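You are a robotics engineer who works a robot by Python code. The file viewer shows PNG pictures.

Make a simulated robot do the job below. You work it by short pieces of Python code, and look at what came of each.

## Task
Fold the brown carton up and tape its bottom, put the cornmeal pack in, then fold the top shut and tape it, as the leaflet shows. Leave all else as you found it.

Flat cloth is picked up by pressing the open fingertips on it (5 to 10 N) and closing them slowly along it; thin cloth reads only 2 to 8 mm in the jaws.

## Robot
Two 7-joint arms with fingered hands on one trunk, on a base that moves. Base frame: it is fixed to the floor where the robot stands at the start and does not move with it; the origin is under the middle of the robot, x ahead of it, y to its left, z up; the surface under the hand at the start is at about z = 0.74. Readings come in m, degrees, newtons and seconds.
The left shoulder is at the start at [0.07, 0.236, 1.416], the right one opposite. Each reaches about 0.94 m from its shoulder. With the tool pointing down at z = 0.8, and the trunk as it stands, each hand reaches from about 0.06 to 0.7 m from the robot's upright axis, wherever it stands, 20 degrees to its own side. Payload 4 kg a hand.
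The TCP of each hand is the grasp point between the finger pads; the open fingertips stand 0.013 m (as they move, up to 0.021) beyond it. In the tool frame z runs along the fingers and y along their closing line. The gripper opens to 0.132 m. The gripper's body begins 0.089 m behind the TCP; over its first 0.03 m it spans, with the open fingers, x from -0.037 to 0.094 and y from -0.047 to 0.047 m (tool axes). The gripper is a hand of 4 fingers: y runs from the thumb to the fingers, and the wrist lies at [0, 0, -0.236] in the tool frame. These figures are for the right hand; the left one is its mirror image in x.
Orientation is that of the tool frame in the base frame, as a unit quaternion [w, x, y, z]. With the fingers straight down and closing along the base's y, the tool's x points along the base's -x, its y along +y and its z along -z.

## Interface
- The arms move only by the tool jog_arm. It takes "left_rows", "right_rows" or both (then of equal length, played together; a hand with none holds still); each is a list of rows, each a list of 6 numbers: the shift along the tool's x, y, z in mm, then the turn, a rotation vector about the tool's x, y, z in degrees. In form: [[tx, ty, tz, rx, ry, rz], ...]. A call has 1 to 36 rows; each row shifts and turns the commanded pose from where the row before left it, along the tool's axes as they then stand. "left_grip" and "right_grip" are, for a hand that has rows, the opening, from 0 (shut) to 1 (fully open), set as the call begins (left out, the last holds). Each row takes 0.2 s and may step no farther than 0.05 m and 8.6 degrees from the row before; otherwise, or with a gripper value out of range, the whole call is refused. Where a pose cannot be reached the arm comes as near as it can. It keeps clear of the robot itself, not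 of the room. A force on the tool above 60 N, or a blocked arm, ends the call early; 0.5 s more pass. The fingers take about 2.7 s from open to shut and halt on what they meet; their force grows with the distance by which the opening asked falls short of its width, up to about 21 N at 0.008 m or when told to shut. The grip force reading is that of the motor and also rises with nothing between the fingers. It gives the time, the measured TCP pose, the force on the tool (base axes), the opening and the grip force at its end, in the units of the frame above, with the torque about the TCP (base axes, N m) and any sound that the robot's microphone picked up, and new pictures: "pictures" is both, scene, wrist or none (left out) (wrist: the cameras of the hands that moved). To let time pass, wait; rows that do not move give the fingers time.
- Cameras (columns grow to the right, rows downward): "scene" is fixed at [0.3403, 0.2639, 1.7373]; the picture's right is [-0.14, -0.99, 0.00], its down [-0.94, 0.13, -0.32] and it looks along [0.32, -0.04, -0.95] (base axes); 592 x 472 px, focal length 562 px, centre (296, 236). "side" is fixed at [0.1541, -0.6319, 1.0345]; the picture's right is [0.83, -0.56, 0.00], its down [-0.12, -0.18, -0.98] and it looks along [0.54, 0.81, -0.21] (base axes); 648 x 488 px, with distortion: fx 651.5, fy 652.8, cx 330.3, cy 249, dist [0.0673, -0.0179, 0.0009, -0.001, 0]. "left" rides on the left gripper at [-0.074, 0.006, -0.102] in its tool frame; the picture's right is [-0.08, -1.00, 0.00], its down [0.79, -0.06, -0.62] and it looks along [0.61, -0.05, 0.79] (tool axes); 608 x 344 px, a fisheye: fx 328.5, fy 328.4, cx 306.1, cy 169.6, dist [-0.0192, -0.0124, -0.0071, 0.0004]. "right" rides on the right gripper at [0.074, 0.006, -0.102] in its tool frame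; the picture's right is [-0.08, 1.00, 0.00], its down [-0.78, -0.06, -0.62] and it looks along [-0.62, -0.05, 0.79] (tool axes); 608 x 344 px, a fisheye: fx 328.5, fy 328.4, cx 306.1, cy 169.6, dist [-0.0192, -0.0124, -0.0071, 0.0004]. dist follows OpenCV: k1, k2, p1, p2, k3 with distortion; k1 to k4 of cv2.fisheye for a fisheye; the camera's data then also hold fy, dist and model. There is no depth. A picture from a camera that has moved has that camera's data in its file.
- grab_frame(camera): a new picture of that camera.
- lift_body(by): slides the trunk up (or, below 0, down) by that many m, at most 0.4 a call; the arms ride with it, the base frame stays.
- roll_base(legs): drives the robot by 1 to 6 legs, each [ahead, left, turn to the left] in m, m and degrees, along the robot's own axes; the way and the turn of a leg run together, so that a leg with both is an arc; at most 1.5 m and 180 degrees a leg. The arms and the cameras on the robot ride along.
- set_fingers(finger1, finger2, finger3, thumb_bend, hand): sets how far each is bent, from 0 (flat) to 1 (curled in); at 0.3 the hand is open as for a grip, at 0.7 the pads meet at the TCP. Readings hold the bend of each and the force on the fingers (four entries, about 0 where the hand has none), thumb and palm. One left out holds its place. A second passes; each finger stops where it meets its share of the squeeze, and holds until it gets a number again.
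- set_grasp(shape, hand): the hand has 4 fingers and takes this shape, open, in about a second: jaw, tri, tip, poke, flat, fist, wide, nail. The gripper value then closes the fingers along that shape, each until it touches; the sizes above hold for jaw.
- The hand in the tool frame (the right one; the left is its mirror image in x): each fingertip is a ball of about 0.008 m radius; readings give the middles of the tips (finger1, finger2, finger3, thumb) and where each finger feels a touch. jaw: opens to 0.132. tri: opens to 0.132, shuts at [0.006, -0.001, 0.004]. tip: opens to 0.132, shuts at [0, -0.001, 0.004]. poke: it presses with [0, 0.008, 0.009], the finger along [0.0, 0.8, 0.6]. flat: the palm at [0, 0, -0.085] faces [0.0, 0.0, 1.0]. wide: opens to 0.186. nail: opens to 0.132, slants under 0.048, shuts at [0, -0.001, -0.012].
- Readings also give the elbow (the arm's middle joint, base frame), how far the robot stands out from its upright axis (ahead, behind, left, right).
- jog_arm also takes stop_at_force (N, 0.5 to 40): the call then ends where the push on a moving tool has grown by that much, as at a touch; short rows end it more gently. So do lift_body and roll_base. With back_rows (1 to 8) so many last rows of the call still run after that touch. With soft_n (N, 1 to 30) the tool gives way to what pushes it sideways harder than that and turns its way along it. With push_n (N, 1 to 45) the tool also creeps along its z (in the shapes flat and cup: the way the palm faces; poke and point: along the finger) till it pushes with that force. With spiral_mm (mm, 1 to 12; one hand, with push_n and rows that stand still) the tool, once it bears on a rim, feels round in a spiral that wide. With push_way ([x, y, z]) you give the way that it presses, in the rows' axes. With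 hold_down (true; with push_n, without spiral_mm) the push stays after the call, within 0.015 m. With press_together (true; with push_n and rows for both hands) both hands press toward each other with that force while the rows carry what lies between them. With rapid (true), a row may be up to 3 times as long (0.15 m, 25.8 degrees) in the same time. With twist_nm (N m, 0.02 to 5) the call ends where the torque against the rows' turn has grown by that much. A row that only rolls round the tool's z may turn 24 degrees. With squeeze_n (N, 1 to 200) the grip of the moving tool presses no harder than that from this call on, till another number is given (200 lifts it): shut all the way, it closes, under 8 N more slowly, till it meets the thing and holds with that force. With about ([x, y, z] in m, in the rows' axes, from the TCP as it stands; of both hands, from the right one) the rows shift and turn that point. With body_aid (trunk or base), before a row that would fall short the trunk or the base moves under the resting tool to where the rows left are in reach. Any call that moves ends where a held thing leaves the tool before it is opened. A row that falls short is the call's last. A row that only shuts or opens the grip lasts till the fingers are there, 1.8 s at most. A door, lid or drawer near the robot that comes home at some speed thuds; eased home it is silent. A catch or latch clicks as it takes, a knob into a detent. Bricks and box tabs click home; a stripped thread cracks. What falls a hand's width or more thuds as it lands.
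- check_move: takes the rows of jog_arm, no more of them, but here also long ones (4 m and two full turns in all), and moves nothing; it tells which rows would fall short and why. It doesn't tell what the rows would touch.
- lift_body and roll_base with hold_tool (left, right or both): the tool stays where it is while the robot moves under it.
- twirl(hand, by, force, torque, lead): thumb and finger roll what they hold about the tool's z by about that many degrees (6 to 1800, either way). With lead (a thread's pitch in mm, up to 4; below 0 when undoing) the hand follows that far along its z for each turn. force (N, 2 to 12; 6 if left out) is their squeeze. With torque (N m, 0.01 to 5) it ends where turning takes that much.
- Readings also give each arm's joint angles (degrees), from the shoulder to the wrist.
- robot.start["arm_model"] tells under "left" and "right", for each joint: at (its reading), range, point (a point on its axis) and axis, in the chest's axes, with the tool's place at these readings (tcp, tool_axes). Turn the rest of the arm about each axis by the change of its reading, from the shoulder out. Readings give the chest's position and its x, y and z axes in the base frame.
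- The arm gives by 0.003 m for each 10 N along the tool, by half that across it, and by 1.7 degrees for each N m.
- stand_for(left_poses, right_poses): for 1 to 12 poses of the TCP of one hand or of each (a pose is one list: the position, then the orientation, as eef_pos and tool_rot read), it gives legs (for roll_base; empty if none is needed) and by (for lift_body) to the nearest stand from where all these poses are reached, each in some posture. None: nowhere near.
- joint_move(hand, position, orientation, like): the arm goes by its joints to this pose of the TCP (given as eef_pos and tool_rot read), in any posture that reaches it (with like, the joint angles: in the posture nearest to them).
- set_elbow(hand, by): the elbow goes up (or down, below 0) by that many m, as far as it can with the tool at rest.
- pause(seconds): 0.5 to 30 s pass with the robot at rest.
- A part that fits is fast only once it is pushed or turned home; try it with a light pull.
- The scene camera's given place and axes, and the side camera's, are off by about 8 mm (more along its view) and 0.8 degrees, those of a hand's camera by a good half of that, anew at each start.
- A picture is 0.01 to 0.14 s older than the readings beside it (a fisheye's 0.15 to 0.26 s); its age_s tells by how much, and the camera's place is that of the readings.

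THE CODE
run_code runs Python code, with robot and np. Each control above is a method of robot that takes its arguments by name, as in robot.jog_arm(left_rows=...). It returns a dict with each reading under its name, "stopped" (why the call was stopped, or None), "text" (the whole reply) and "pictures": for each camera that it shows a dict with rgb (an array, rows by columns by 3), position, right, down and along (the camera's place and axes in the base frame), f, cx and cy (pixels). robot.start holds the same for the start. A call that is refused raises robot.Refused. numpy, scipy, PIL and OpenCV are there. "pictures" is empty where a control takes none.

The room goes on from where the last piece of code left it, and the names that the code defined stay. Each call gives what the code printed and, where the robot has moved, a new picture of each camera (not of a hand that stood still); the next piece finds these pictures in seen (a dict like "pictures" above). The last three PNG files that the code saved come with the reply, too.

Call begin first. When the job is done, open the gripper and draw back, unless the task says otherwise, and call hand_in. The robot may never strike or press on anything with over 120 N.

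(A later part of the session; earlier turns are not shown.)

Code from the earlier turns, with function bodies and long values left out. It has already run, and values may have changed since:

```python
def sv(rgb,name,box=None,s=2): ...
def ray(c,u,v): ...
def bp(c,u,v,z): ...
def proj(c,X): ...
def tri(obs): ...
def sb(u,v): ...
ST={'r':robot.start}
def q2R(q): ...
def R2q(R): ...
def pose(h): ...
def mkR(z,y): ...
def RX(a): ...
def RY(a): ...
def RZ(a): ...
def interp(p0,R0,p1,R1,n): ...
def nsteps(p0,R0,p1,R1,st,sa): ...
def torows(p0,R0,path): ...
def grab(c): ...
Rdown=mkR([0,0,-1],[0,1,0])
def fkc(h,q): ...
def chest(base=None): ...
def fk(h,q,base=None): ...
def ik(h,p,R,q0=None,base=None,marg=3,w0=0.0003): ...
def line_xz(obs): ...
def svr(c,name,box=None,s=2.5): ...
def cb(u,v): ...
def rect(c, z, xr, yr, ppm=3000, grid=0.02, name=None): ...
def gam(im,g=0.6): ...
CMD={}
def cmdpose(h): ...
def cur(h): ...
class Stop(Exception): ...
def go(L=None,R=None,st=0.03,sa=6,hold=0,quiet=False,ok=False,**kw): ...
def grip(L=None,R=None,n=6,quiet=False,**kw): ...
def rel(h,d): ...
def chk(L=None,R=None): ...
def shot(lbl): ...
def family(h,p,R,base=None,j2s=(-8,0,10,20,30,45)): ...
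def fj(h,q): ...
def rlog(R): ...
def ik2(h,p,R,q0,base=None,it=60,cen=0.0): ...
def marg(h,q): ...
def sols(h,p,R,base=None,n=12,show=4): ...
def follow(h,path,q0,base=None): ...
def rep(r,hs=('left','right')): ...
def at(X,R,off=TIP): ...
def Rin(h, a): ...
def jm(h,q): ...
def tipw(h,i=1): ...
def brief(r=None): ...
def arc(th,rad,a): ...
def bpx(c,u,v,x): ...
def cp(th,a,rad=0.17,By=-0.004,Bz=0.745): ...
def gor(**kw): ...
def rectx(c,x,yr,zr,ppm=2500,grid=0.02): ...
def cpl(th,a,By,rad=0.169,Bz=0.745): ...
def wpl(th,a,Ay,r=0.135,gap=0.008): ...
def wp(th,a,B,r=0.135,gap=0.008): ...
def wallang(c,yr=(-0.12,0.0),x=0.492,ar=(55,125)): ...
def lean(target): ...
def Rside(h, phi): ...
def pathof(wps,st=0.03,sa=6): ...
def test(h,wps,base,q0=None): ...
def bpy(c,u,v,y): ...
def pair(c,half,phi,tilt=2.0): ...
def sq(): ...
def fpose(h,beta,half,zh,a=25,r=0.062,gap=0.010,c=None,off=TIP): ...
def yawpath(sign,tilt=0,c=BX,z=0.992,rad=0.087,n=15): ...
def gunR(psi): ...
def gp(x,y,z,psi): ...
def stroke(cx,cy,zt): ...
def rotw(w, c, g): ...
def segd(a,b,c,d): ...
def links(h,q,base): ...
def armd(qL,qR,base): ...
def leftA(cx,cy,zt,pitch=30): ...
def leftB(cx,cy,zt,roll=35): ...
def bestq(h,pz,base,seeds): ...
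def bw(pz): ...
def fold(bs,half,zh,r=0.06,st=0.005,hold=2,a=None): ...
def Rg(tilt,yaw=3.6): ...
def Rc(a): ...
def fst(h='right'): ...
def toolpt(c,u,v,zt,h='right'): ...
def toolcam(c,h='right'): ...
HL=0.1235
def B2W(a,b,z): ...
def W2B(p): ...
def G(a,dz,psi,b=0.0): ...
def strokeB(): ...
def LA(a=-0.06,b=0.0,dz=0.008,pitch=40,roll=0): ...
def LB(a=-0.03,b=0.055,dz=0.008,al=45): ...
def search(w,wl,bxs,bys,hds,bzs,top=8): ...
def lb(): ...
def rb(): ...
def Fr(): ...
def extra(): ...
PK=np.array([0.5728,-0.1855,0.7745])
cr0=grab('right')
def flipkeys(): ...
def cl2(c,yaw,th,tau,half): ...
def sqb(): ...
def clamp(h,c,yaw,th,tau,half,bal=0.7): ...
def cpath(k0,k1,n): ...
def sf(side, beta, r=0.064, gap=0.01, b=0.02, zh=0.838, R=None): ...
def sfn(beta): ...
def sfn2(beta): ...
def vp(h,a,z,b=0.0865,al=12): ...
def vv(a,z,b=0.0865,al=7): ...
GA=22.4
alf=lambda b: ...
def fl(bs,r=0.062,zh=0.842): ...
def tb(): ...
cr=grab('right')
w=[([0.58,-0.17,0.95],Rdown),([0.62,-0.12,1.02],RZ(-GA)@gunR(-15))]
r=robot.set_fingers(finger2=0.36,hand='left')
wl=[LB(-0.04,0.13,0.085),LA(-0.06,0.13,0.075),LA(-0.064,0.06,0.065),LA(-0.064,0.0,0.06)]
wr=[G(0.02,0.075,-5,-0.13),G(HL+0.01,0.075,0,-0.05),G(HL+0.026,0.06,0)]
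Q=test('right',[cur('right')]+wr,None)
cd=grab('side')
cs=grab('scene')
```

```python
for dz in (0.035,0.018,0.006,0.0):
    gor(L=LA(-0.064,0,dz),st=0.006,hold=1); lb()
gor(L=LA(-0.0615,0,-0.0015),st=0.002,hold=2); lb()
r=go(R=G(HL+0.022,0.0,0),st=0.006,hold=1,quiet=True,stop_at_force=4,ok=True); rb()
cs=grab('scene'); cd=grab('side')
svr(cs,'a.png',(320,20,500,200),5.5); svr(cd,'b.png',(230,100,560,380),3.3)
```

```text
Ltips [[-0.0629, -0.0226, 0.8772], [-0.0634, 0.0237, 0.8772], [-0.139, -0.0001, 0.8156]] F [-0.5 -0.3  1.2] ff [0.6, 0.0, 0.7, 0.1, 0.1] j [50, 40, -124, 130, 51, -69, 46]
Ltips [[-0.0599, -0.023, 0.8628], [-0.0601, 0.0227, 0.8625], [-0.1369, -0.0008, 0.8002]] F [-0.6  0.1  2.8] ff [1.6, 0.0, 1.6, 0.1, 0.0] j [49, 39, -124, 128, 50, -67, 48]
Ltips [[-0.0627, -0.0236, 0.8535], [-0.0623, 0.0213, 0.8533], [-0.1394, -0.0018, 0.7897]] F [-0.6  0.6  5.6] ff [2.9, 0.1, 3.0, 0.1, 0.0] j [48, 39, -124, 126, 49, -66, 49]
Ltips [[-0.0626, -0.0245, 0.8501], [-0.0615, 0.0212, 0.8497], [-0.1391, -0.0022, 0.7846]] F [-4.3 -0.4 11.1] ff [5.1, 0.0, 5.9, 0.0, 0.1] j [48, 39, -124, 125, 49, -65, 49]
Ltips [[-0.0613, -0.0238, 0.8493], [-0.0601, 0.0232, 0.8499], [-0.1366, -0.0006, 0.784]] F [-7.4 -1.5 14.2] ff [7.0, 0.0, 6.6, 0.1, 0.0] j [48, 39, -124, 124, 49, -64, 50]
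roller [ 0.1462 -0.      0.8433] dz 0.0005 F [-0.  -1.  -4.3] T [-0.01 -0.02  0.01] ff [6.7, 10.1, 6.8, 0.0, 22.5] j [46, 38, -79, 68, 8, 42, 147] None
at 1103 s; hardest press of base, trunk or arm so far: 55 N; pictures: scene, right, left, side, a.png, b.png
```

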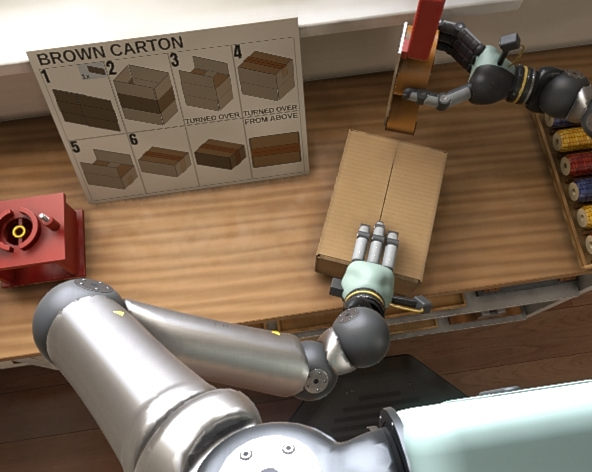

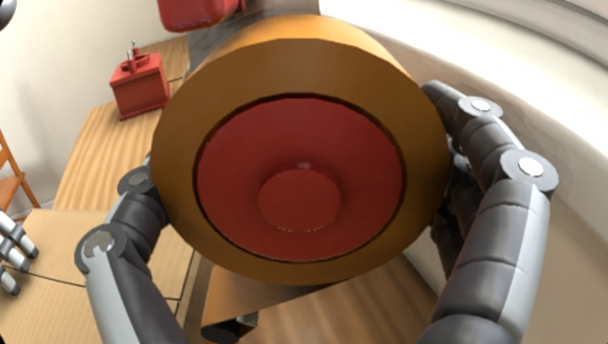

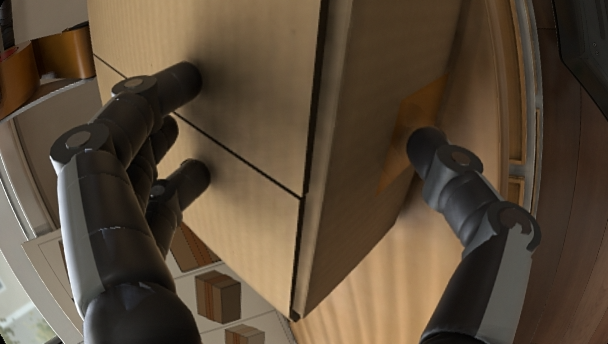

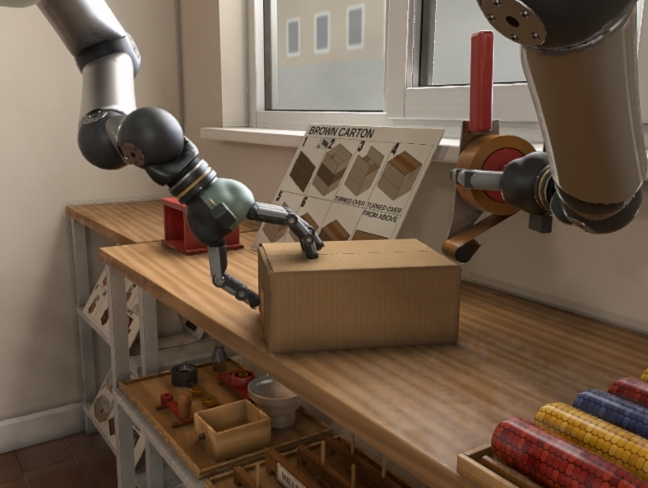

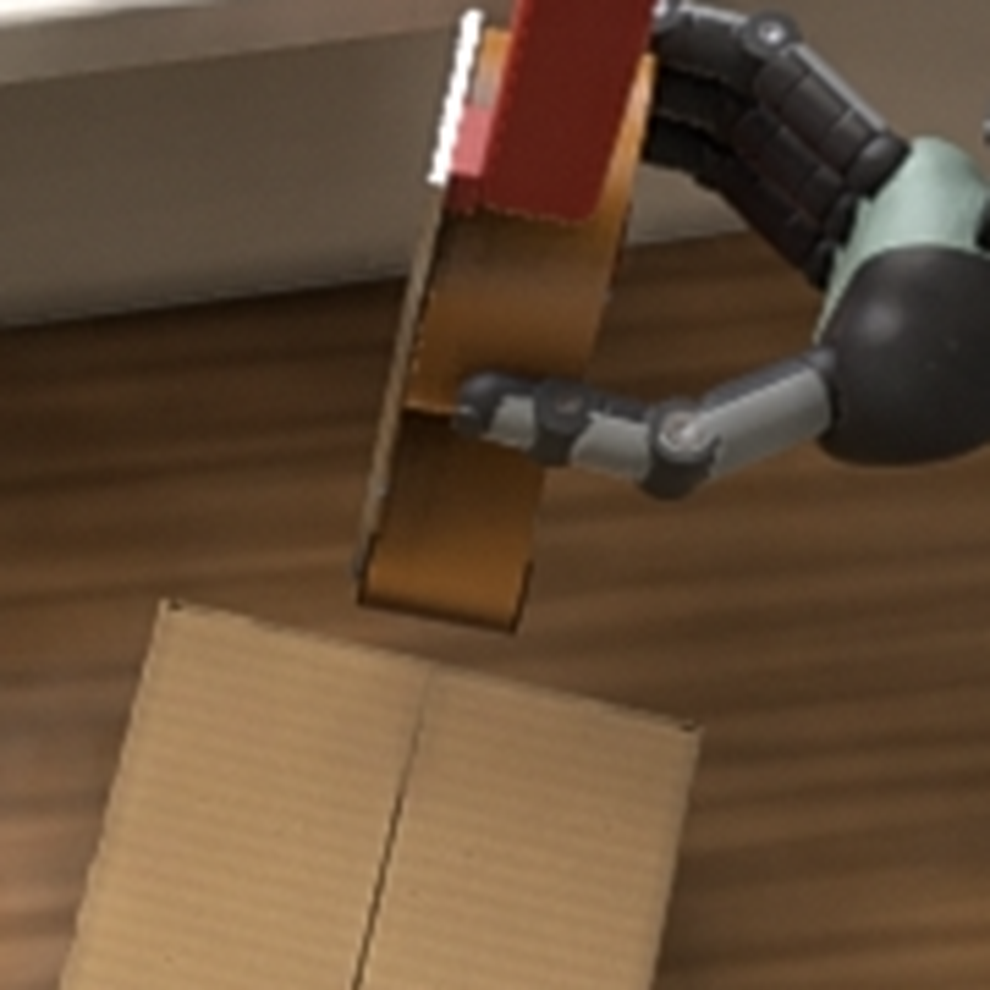

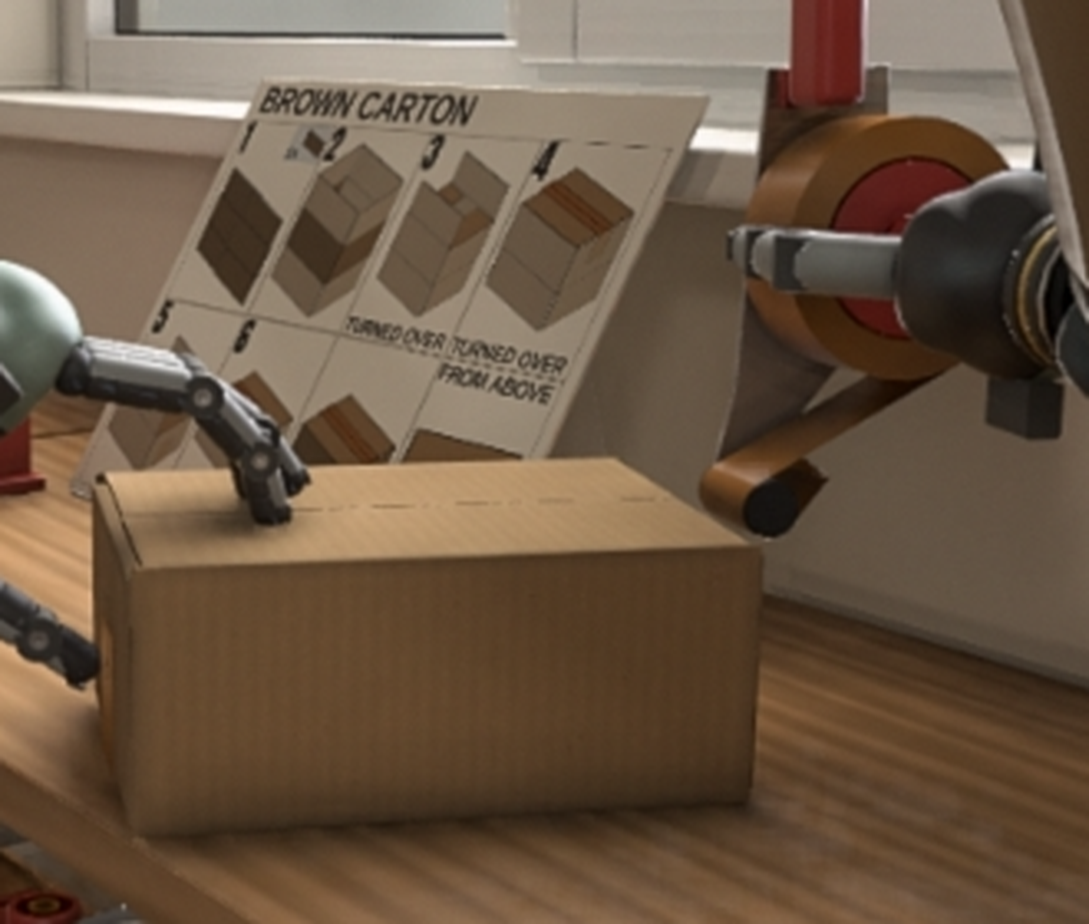

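```python
gor(L=LA(-0.0625,0,-0.0005),st=0.002,hold=1); lb()
r=go(R=G(HL+0.020,-0.047,0),st=0.008,hold=1,quiet=True,stop_at_force=4,ok=True); rb()
if not r['stopped']:
    for a in (0.015,0.012,0.010,0.008,0.0065,0.005,0.0035):
        r=go(R=G(HL+a,-0.047,0),st=0.002,hold=2,quiet=True,ok=True); print(a,end=' '); rb()
        if Fr()[0]>4.6 or r['stopped']: break
    af=a
    for dz in (-0.040,-0.030,-0.020,-0.010,-0.002):
        r=go(R=G(HL+af,dz,0),st=0.004,hold=0,quiet=True,ok=True); rb(); extra()
lb()
cr=grab('right'); svr(cr,'a.png',(130,250,400,344),4)
```

```text
Ltips [[-0.0601, -0.0236, 0.8482], [-0.0598, 0.023, 0.85], [-0.1368, -0.0006, 0.7838]] F [-5.1 -0.7 12.6] ff [6.6, 0.0, 6.3, 0.0, 0.0] j [48, 39, -124, 125, 49, -64, 49]
roller [0.1431 0.0008 0.7948] dz -0.0480 F [ 0.7 -1.1 -3.8] T [-0.05 -0.06 -0.01] ff [6.6, 10.2, 6.7, 0.0, 22.4] j [43, 32, -79, 58, 8, 48, 145] None
0.015 roller [0.1394 0.002  0.7966] dz -0.0462 F [-0.3  0.2 -4. ] T [-0.06 -0.04 -0.01] ff [6.6, 10.3, 6.9, 0.0, 22.3] j [43, 33, -79, 59, 8, 47, 144] None
0.012 roller [0.135  0.0011 0.7957] dz -0.0471 F [-0.1 -0.  -3.8] T [-0.01 -0.02  0.02] ff [6.4, 10.0, 6.9, 0.0, 22.3] j [43, 33, -79, 60, 8, 46, 144] None
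0.01 roller [0.1343 0.0009 0.7951] dz -0.0477 F [-0.3  0.4 -3.8] T [-0.03 -0.01  0.  ] ff [6.5, 10.0, 6.9, 0.1, 22.3] j [43, 34, -79, 61, 8, 46, 144] None
0.008 roller [0.1317 0.0002 0.7958] dz -0.0470 F [-0.2 -0.7 -4.5] T [-0.01 -0.08 -0.01] ff [6.6, 10.0, 7.0, 0.0, 22.1] j [42, 34, -79, 61, 8, 46, 144] None
0.0065 roller [0.1305 0.001  0.7954] dz -0.0474 F [ 2.4 -0.1 -4.5] T [-0.05 -0.17 -0.04] ff [7.0, 10.6, 7.2, 0.0, 21.8] j [42, 34, -79, 62, 9, 45, 144] None
0.005 roller [0.1311 0.0011 0.7954] dz -0.0474 F [ 3.7  0.4 -4. ] T [-0.03 -0.28 -0.05] ff [7.5, 10.7, 7.2, 0.1, 21.4] j [42, 34, -79, 62, 9, 45, 144] None
0.0035 roller [0.1297 0.0008 0.795 ] dz -0.0478 F [ 3.4  1.1 -4. ] T [ 0.01 -0.41 -0.09] ff [7.8, 10.8, 7.2, 0.0, 20.9] j [42, 34, -79, 62, 9, 45, 143] None
roller [0.1297 0.0003 0.8024] dz -0.0404 F [ 4.6  1.  -4.7] T [-0.06 -0.54 -0.04] ff [8.2, 10.9, 6.8, 0.0, 20.5] j [42, 35, -79, 64, 8, 44, 143] None
roller [0.1294 0.001  0.81  ] dz -0.0328 F [ 5.7 -0.1 -4.2] T [-0.04 -0.6  -0.07] ff [8.3, 11.1, 6.9, 0.0, 20.2] j [43, 36, -79, 66, 8, 42, 143] None
  > heard: rip
roller [ 0.1297 -0.002   0.8213] dz -0.0215 F [ 3.4 -0.4 -4.3] T [-0.04 -0.53 -0.08] ff [8.2, 10.9, 7.0, 0.0, 20.4] j [44, 38, -80, 69, 10, 41, 145] None
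roller [0.1297 0.0006 0.8307] dz -0.0121 F [ 4.  -0.1 -4.2] T [-0.07 -0.43 -0.08] ff [8.0, 10.8, 6.9, 0.0, 20.7] j [45, 38, -80, 70, 9, 40, 146] None
  > heard: rip
roller [ 0.1312 -0.0006  0.8407] dz -0.0021 F [ 4.2  0.5 -4.1] T [-0.02 -0.5  -0.02] ff [8.0, 10.8, 7.0, 0.0, 20.6] j [45, 39, -80, 72, 8, 40, 146] None
Ltips [[-0.0599, -0.0235, 0.848], [-0.0597, 0.0231, 0.8497], [-0.1367, -0.0007, 0.7837]] F [-5.1 -0.5 12.3] ff [6.4, 0.0, 6.2, 0.0, 0.0] j [48, 39, -124, 124, 49, -64, 49]
at 1116 s; hardest press of base, trunk or arm so far: 55 N; pictures: scene, right, side, a.png
```

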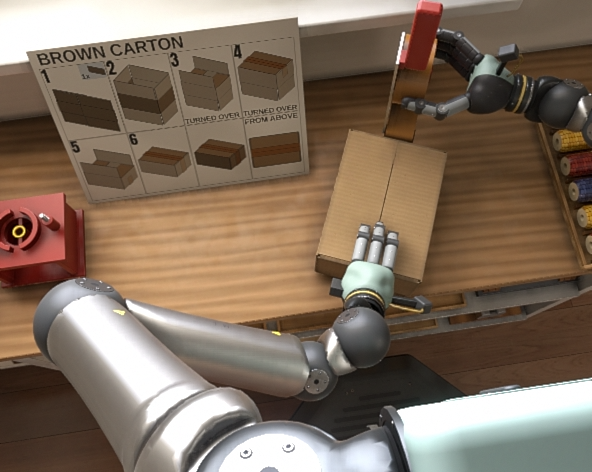

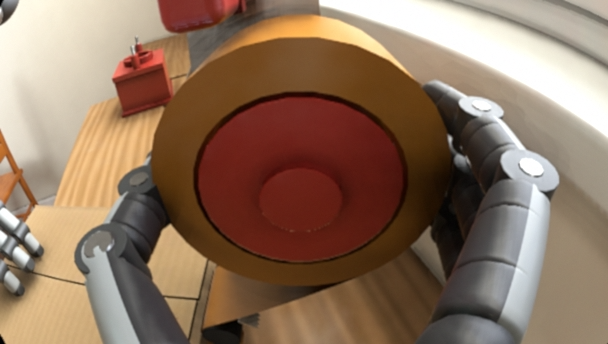

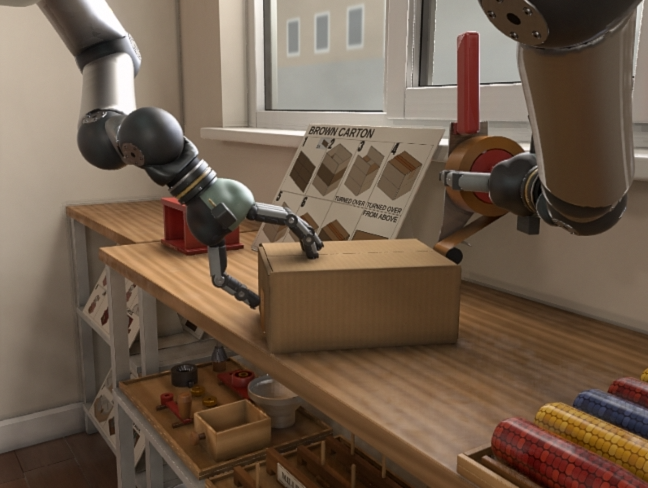

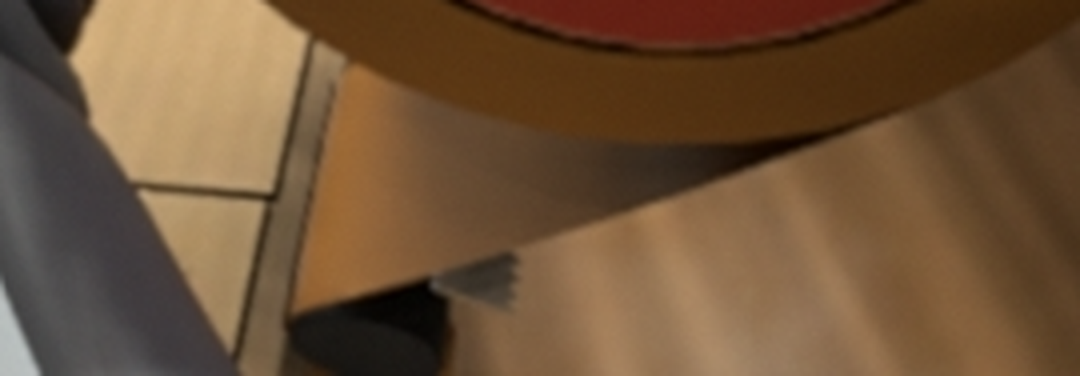

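```python
for a,dz in ((0.1255,0.002),(0.123,0.005),(0.119,0.0075),(0.113,0.0085),(0.106,0.0085)):
    r=go(R=G(a,dz,0),st=0.003,hold=1,quiet=True,ok=True); print(a,dz,end=' '); rb()
    if r['stopped'] or np.abs(Fr()).max()>16: raise Stop()
dz=0.0085
for a in (0.095,0.075,0.05,0.025,0.0,-0.016):
    dz+=np.clip((Fr()[2]-8.5)/4000,-0.001,0.001)
    r=go(R=G(a,dz,0),st=0.006,hold=0,quiet=True,ok=True); print(a,round(dz,4),end=' '); rb()
    if r['stopped']: break
lb()
cs=grab('scene'); cd=grab('side')
svr(cs,'a.png',(290,80,510,320),4.3); svr(cd,'b.png',(200,100,530,380),3.3)
```

```text
0.1255 0.002 roller [0.1283 0.0019 0.8452] dz 0.0024 F [ 5.3 -0.7 -3. ] T [-0.02 -0.47 -0.04] ff [8.4, 11.1, 7.0, 0.0, 20.2] j [45, 40, -80, 73, 8, 39, 146] None
0.123 0.005 roller [0.1241 0.0021 0.8487] dz 0.0059 F [ 3.  -0.4  0.8] T [ 0.04 -0.12 -0.02] ff [7.8, 10.7, 7.0, 0.0, 20.8] j [45, 40, -79, 74, 8, 39, 146] None
0.119 0.0075 roller [0.1215 0.0024 0.8516] dz 0.0088 F [ 4.7 -0.  -0.8] T [ 0.07 -0.35 -0.07] ff [7.8, 11.0, 7.0, 0.0, 19.8] j [45, 41, -79, 75, 8, 38, 146] None
0.113 0.0085 roller [0.113  0.0022 0.8554] dz 0.0126 F [1.3 0.6 3.8] T [0.07 0.32 0.02] ff [7.1, 9.5, 7.5, 0.0, 21.7] j [44, 41, -79, 77, 8, 37, 146] None
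0.106 0.0085 roller [0.1038 0.0022 0.8564] dz 0.0136 F [ 1.5 -0.5  2. ] T [ 0.04  0.27 -0.02] ff [7.0, 9.4, 7.6, 0.1, 22.1] j [44, 42, -79, 79, 8, 36, 146] None
0.095 0.0079 roller [0.093  0.0015 0.8544] dz 0.0116 F [ 1.4 -0.6  4.2] T [ 0.02  0.35 -0.04] ff [7.0, 9.2, 7.6, 0.0, 22.0] j [43, 42, -79, 81, 8, 35, 146] None
0.075 0.0079 roller [0.0726 0.0026 0.8561] dz 0.0133 F [0.6 0.1 6.1] T [ 0.05  0.53 -0.01] ff [7.3, 9.3, 7.6, 0.0, 21.9] j [43, 44, -81, 85, 11, 33, 146] None
0.05 0.0083 roller [0.0482 0.0022 0.8561] dz 0.0133 F [-0.1  0.5  3.1] T [ 0.05  0.31 -0.01] ff [7.1, 9.3, 7.7, 0.0, 22.1] j [41, 46, -82, 90, 11, 30, 144] None
0.025 0.008 roller [0.024  0.0024 0.855 ] dz 0.0122 F [1.1 0.2 3.8] T [ 0.08  0.34 -0.03] ff [7.1, 9.4, 7.7, 0.1, 22.1] j [40, 47, -82, 94, 12, 27, 142] None
0.0 0.0078 roller [-0.0016  0.002   0.8555] dz 0.0127 F [0.9 0.3 4.9] T [ 0.04  0.41 -0.02] ff [7.2, 9.3, 7.6, 0.0, 21.9] j [38, 48, -82, 98, 13, 24, 140] None
-0.016 0.0079 roller [-0.0188  0.0025  0.8566] dz 0.0138 F [ 0.5 -0.5  4.8] T [ 0.03  0.43 -0.02] ff [7.2, 9.4, 7.5, 0.0, 21.9] j [38, 48, -84, 100, 14, 23, 139] None
Ltips [[-0.0598, -0.0248, 0.8501], [-0.059, 0.0209, 0.8507], [-0.1369, -0.0023, 0.7842]] F [-3.1 -0.1 11.2] ff [5.8, 0.0, 5.4, 0.0, 0.1] j [48, 39, -124, 125, 48, -64, 50]
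at 1127 s; hardest press of base, trunk or arm so far: 55 N; pictures: scene, right, side, a.png, b.png
```

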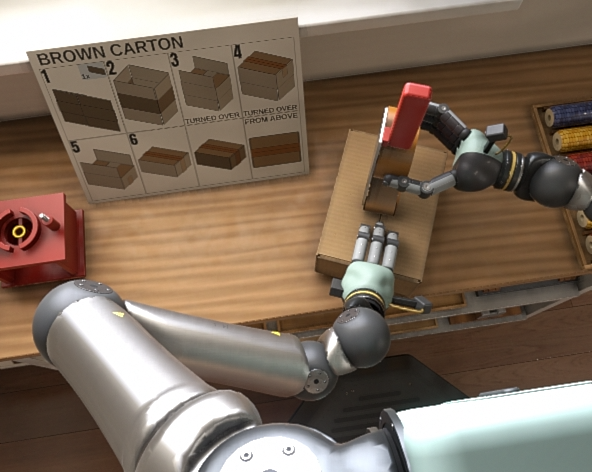

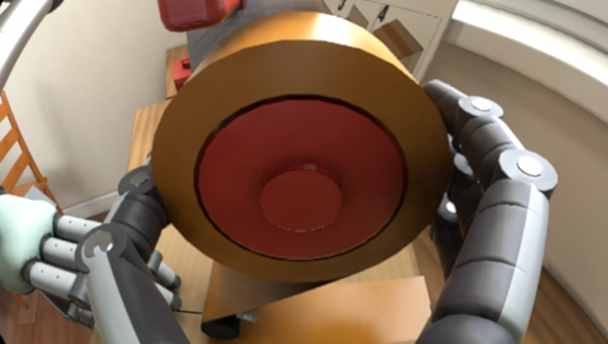

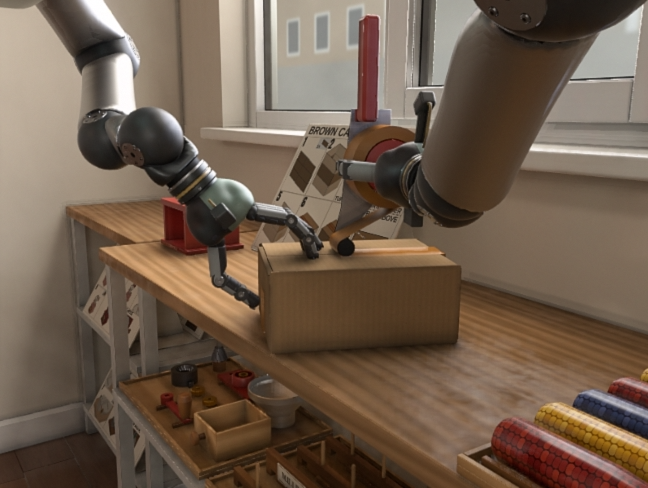

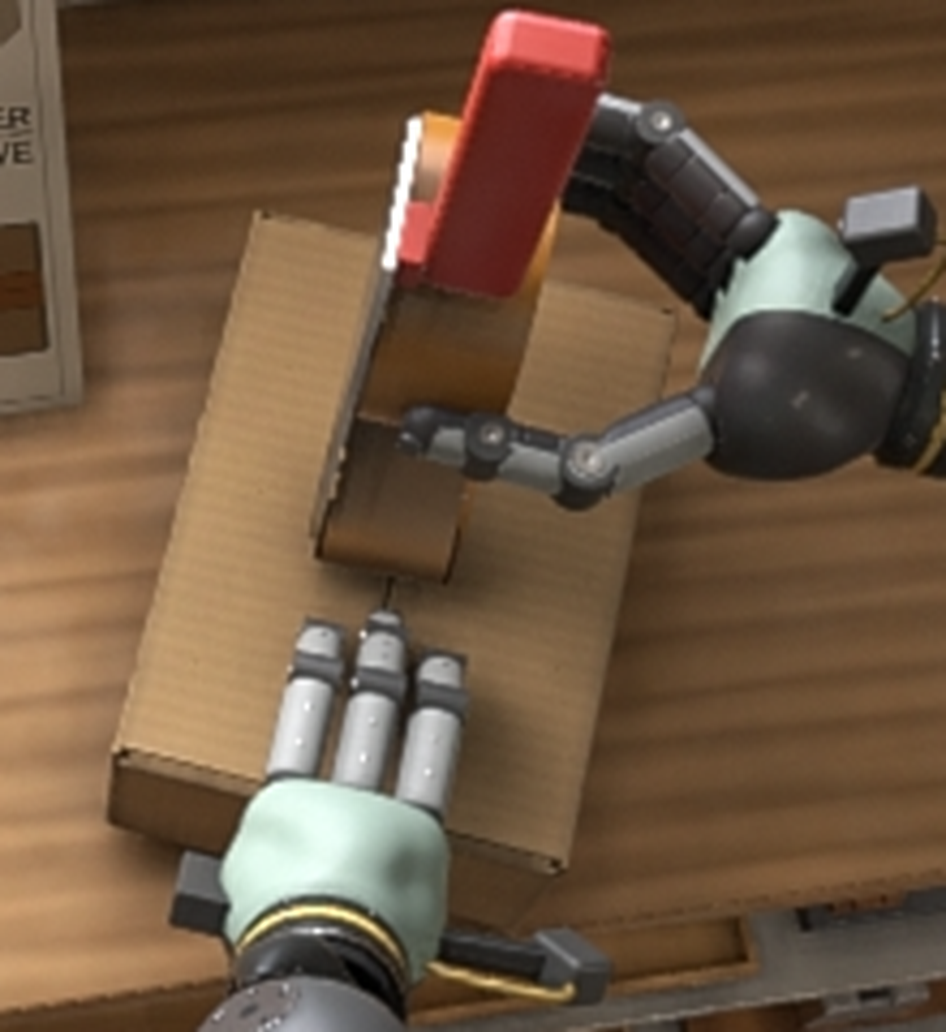

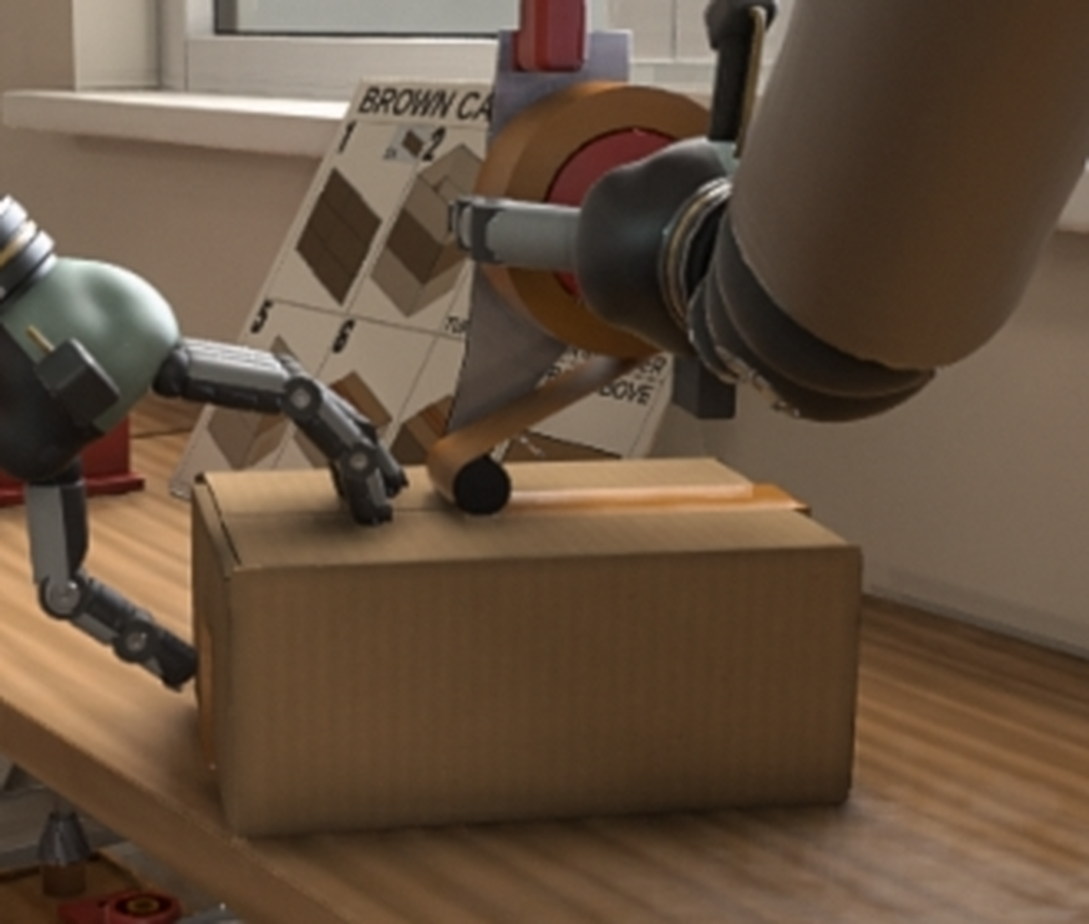

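```python
wl=[LA(-0.068,0,0.024),LA(-0.068,0.06,0.035),LA(-0.06,0.13,0.04),LB(-0.04,0.12,0.045),LB(-0.02,0.068,0.03),LB(-0.02,0.068,0.012)]
gor(L=wl[0],st=0.006,hold=1); rb()
gor(L=wl[1:],st=0.015,sa=5,hold=1)
gor(L=LB(-0.02,0.068,-0.002),st=0.003,hold=2); lb(); rb()
dz=0.0072
for a,psi in ((-0.02,0),(-0.032,-4),(-0.047,-10),(-0.062,-17),(-0.077,-24),(-0.092,-31),(-0.105,-37),(-0.116,-42)):
    r=go(R=G(a,dz,psi),st=0.006,sa=2.5,hold=0,quiet=True,ok=True); print(a,psi,round(dz,4),end=' '); rb()
    if r['stopped']: break
    dz+=np.clip((Fr()[2]-8)/4000,-0.001,0.001)
lb()
cs=grab('scene'); cd=grab('side')
svr(cs,'a.png',(260,100,520,350),4); svr(cd,'b.png',(180,100,510,380),3.3)
```

```text
(held-thing stop)
roller [-0.0199  0.0029  0.8575] dz 0.0147 F [ 0.1  0.4 -0.5] T [0.05 0.13 0.01] ff [7.0, 9.4, 7.3, 0.0, 22.6] j [37, 48, -84, 100, 14, 23, 140] None
Ltips [[-0.042, 0.0661, 0.8509], [0.0037, 0.0658, 0.8497], [-0.0181, 0.138, 0.7771]] F [-1.2  2.6 11.5] ff [5.8, 0.1, 5.3, 0.0, 0.1] j [76, 36, -119, 74, -33, 42, 24]
roller [-0.0195  0.003   0.857 ] dz 0.0142 F [-0.2 -0.3  0.2] T [0.01 0.22 0.02] ff [7.2, 9.6, 7.3, 0.0, 22.3] j [37, 48, -84, 100, 14, 23, 139] None
-0.02 0 0.0072 roller [-0.0218  0.0025  0.8564] dz 0.0136 F [ 1.5 -0.5  7.1] T [ 0.04  0.49 -0.02] ff [7.9, 9.7, 7.1, 0.0, 21.8] j [37, 48, -84, 100, 15, 23, 138] None
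-0.032 -4 0.008 roller [-0.0321  0.0018  0.8553] dz 0.0125 F [1.2 0.6 4.6] T [0.04 0.33 0.  ] ff [7.9, 9.7, 6.9, 0.1, 21.8] j [36, 49, -85, 104, 15, 20, 133] None
-0.047 -10 0.0082 roller [-0.0468  0.0009  0.8549] dz 0.0121 F [ 0.4 -0.   3.4] T [ 0.09  0.19 -0.01] ff [7.7, 9.6, 7.1, 0.0, 21.9] j [35, 50, -87, 108, 17, 17, 125] None
-0.062 -17 0.008 roller [-0.0622  0.0022  0.8546] dz 0.0118 F [ 1.5 -0.6  4.2] T [ 0.07  0.07 -0.01] ff [8.3, 9.9, 7.1, 0.1, 21.5] j [34, 50, -88, 112, 18, 15, 115] None
-0.077 -24 0.0081 roller [-0.076   0.0007  0.8542] dz 0.0114 F [ 0.7 -0.   4.5] T [ 0.17 -0.05 -0.01] ff [8.2, 9.8, 6.9, 0.0, 21.6] j [34, 50, -92, 116, 21, 11, 105] None
-0.092 -31 0.0083 roller [-0.0908  0.0023  0.8543] dz 0.0115 F [ 0.6 -0.1  2.4] T [ 0.08 -0.19  0.02] ff [8.2, 10.0, 6.7, 0.0, 21.5] j [32, 50, -94, 119, 23, 9, 93] None
-0.105 -37 0.0079 roller [-0.1054  0.0014  0.8527] dz 0.0099 F [0.6 0.1 4. ] T [ 0.08 -0.27  0.01] ff [8.8, 10.0, 6.6, 0.0, 21.0] j [30, 49, -97, 120, 25, 7, 84] None
-0.116 -42 0.0079 roller [-0.1151  0.0005  0.8533] dz 0.0105 F [1.5 0.1 0.3] T [ 0.05 -0.27 -0.01] ff [8.0, 9.7, 6.6, 0.1, 21.9] j [29, 48, -98, 122, 26, 6, 76] None
Ltips [[-0.042, 0.0659, 0.8509], [0.0037, 0.0656, 0.8497], [-0.0182, 0.1378, 0.7771]] F [-0.6  1.6  9.5] ff [5.5, 0.0, 4.8, 0.0, 0.0] j [76, 36, -119, 74, -33, 42, 24]
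at 1149 s; hardest press of base, trunk or arm so far: 55 N; pictures: scene, right, left, side, a.png, b.png
```

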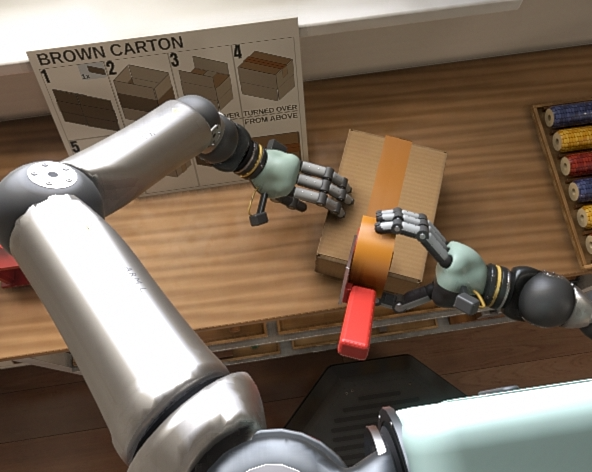

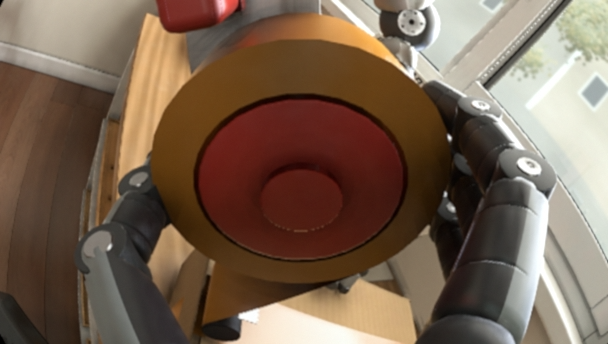

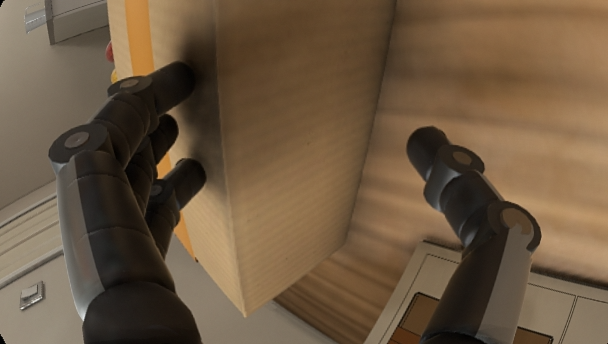

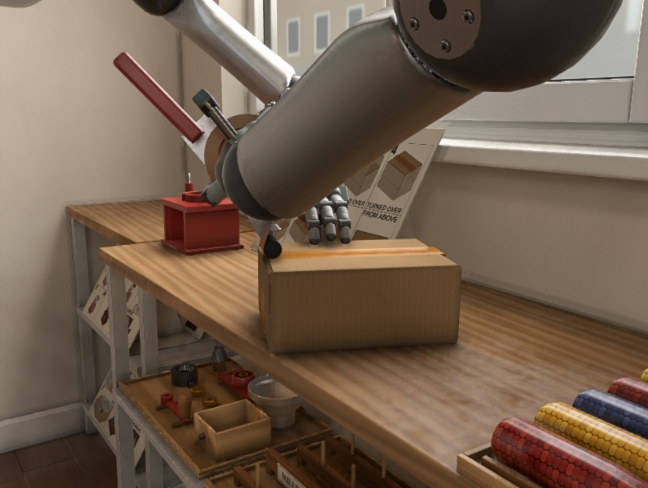

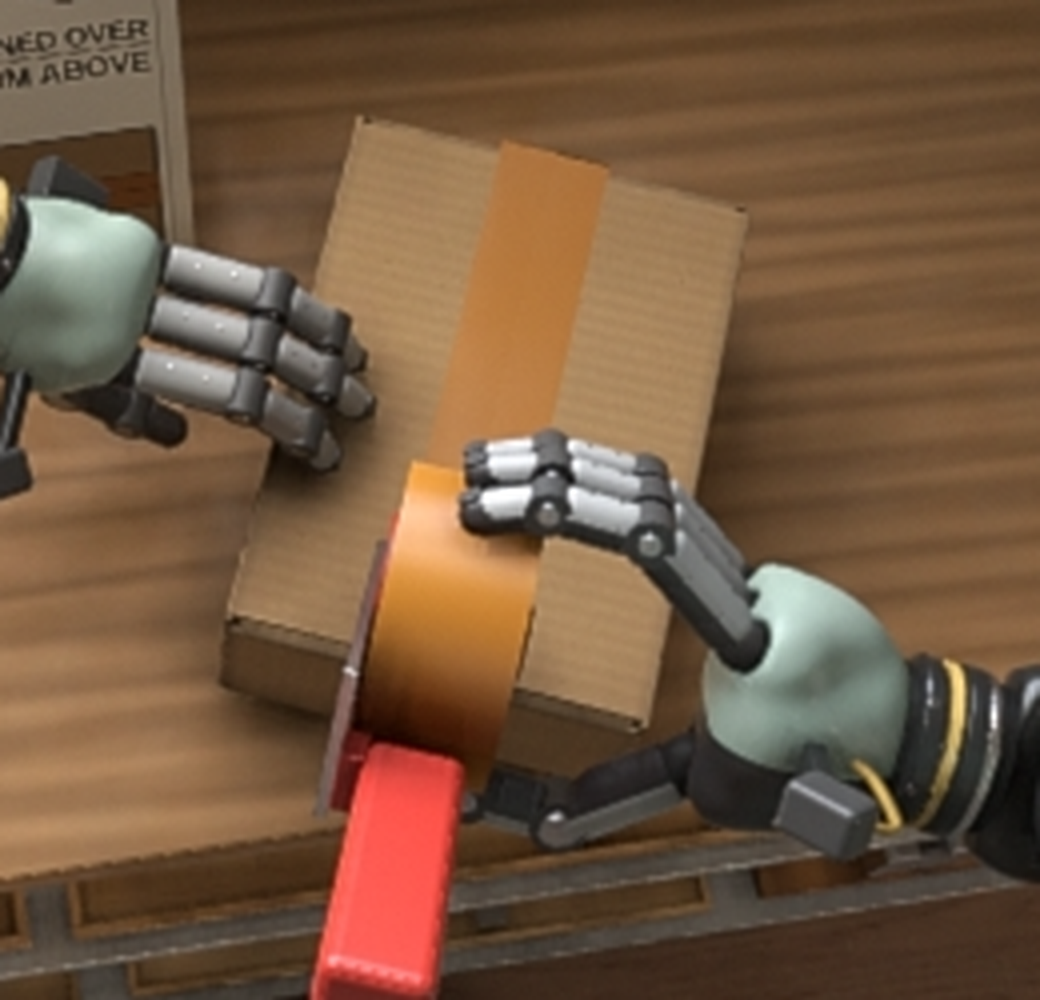

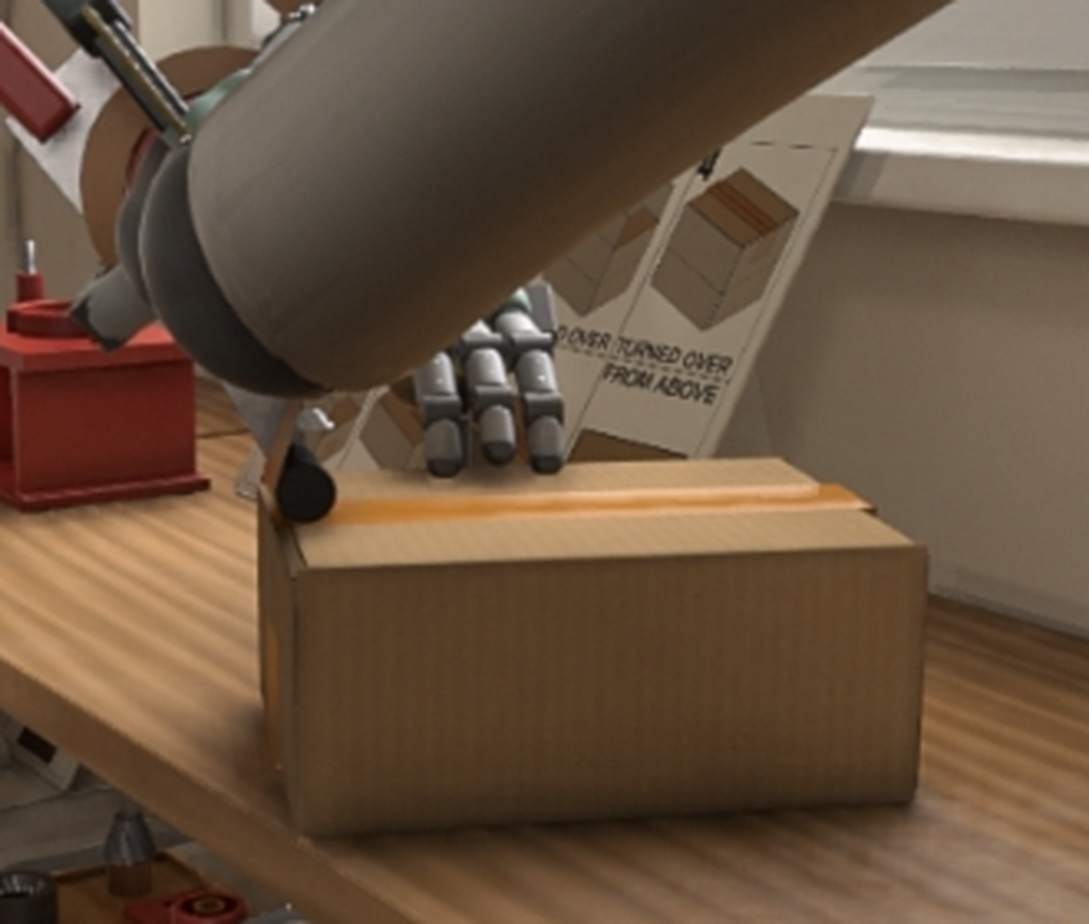

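```python
gor(L=LB(-0.02,0.068,-0.004),st=0.003,hold=1); lb()
for a,dz,psi in ((-0.121,0.0065,-46),(-0.1255,0.004,-51),(-0.1295,0.000,-55),(-0.1315,-0.005,-58),(-0.1315,-0.012,-60)):
    r=go(R=G(a,dz,psi),st=0.003,sa=2,hold=1,quiet=True,ok=True); print(a,dz,psi,end=' '); rb(); extra()
    if r['stopped'] or Fr()[0]<-9: raise Stop()
a=-0.1315
for dz in (-0.013,-0.02,-0.03,-0.041,-0.052,-0.062):
    a+=np.clip((Fr()[0]+5.5)/1200,-0.001,0.002)
    r=go(R=G(a,dz,-60),st=0.004,sa=2,hold=1,quiet=True,ok=True); print(round(a,4),dz,end=' '); rb(); extra()
    if r['stopped'] or Fr()[0]<-10: break
lb(); aw=a
cd=grab('side'); svr(cd,'b.png',(180,160,400,380),4.5)
```

```text
Ltips [[-0.042, 0.0659, 0.8507], [0.0042, 0.0638, 0.8507], [-0.0182, 0.1378, 0.7769]] F [-0.1  3.2 11.4] ff [6.4, 0.0, 5.3, 0.1, 0.0] j [76, 36, -119, 74, -33, 42, 24]
-0.121 0.0065 -46 roller [-0.1184 -0.      0.853 ] dz 0.0102 F [ 0.7 -0.1  6. ] T [ 0.13 -0.47  0.02] ff [8.9, 10.7, 6.2, 0.0, 20.0] j [28, 47, -99, 122, 27, 6, 70] None
-0.1255 0.004 -51 roller [-0.1307  0.0016  0.8472] dz 0.0044 F [-3.2  0.6  1.5] T [ 0.07 -0.02  0.01] ff [8.0, 9.8, 6.3, 0.0, 23.4] j [26, 46, -100, 121, 28, 6, 64] None
-0.1295 0.0 -55 roller [-0.136   0.0014  0.8405] dz -0.0023 F [-5.4  0.4 -0.9] T [0.05 0.29 0.05] ff [7.2, 9.3, 5.7, 0.0, 24.7] j [26, 45, -102, 120, 30, 6, 59] None
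  > heard: rip
-0.1315 -0.005 -58 roller [-0.1361  0.0007  0.8342] dz -0.0086 F [-3.6  0.  -3.8] T [-0.02  0.36 -0.02] ff [6.7, 8.8, 5.8, 0.0, 25.3] j [25, 44, -103, 119, 31, 7, 55] None
-0.1315 -0.012 -60 roller [-0.137  -0.001   0.8288] dz -0.0140 F [-3.8  0.1 -3.6] T [-0.01  0.29 -0.04] ff [6.6, 8.8, 5.9, 0.0, 25.3] j [24, 43, -103, 118, 31, 8, 53] None
-0.1301 -0.013 roller [-0.1371 -0.0018  0.8258] dz -0.0170 F [-4.2 -0.1 -3.3] T [-0.03  0.38 -0.06] ff [6.7, 8.8, 6.0, 0.1, 25.3] j [24, 43, -103, 118, 31, 8, 53] None
-0.129 -0.02 roller [-0.1366 -0.0015  0.819 ] dz -0.0238 F [-5.7  0.6 -4. ] T [-0.06  0.47 -0.09] ff [6.2, 8.8, 5.8, 0.1, 25.6] j [24, 43, -103, 117, 31, 8, 54] None
  > heard: rip
-0.1291 -0.03 roller [-0.1356  0.0002  0.8098] dz -0.0330 F [-4.7  0.4 -4. ] T [-0.04  0.41 -0.08] ff [6.4, 8.8, 5.9, 0.0, 25.5] j [23, 42, -103, 114, 31, 10, 54] None
-0.1285 -0.041 roller [-0.1358 -0.0027  0.7987] dz -0.0441 F [-5.8 -0.1 -4.2] T [-0.01  0.46 -0.1 ] ff [6.1, 8.5, 6.4, 0.0, 25.6] j [23, 42, -103, 112, 31, 11, 55] None
  > heard: rip
-0.1287 -0.052 roller [-0.1368  0.0009  0.7873] dz -0.0555 F [-4.6 -0.4 -4.2] T [-0.    0.45 -0.05] ff [6.1, 8.5, 6.4, 0.1, 25.4] j [22, 41, -102, 110, 32, 12, 55] None
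  > heard: snap, rip
-0.128 -0.062 roller [-0.1365 -0.0006  0.7765] dz -0.0663 F [-6.6  0.4 -4.6] T [-0.04  0.54 -0.11] ff [6.0, 8.3, 6.4, 0.1, 25.7] j [22, 40, -102, 108, 32, 14, 56] None
  > heard: rip
Ltips [[-0.042, 0.0658, 0.8507], [0.0042, 0.0639, 0.8507], [-0.0183, 0.1377, 0.7767]] F [ 0.2  1.9 11.7] ff [6.3, 0.0, 5.1, 0.0, 0.0] j [76, 36, -119, 74, -33, 42, 24]
at 1162 s; hardest press of base, trunk or arm so far: 55 N; pictures: scene, right, side, b.png
```

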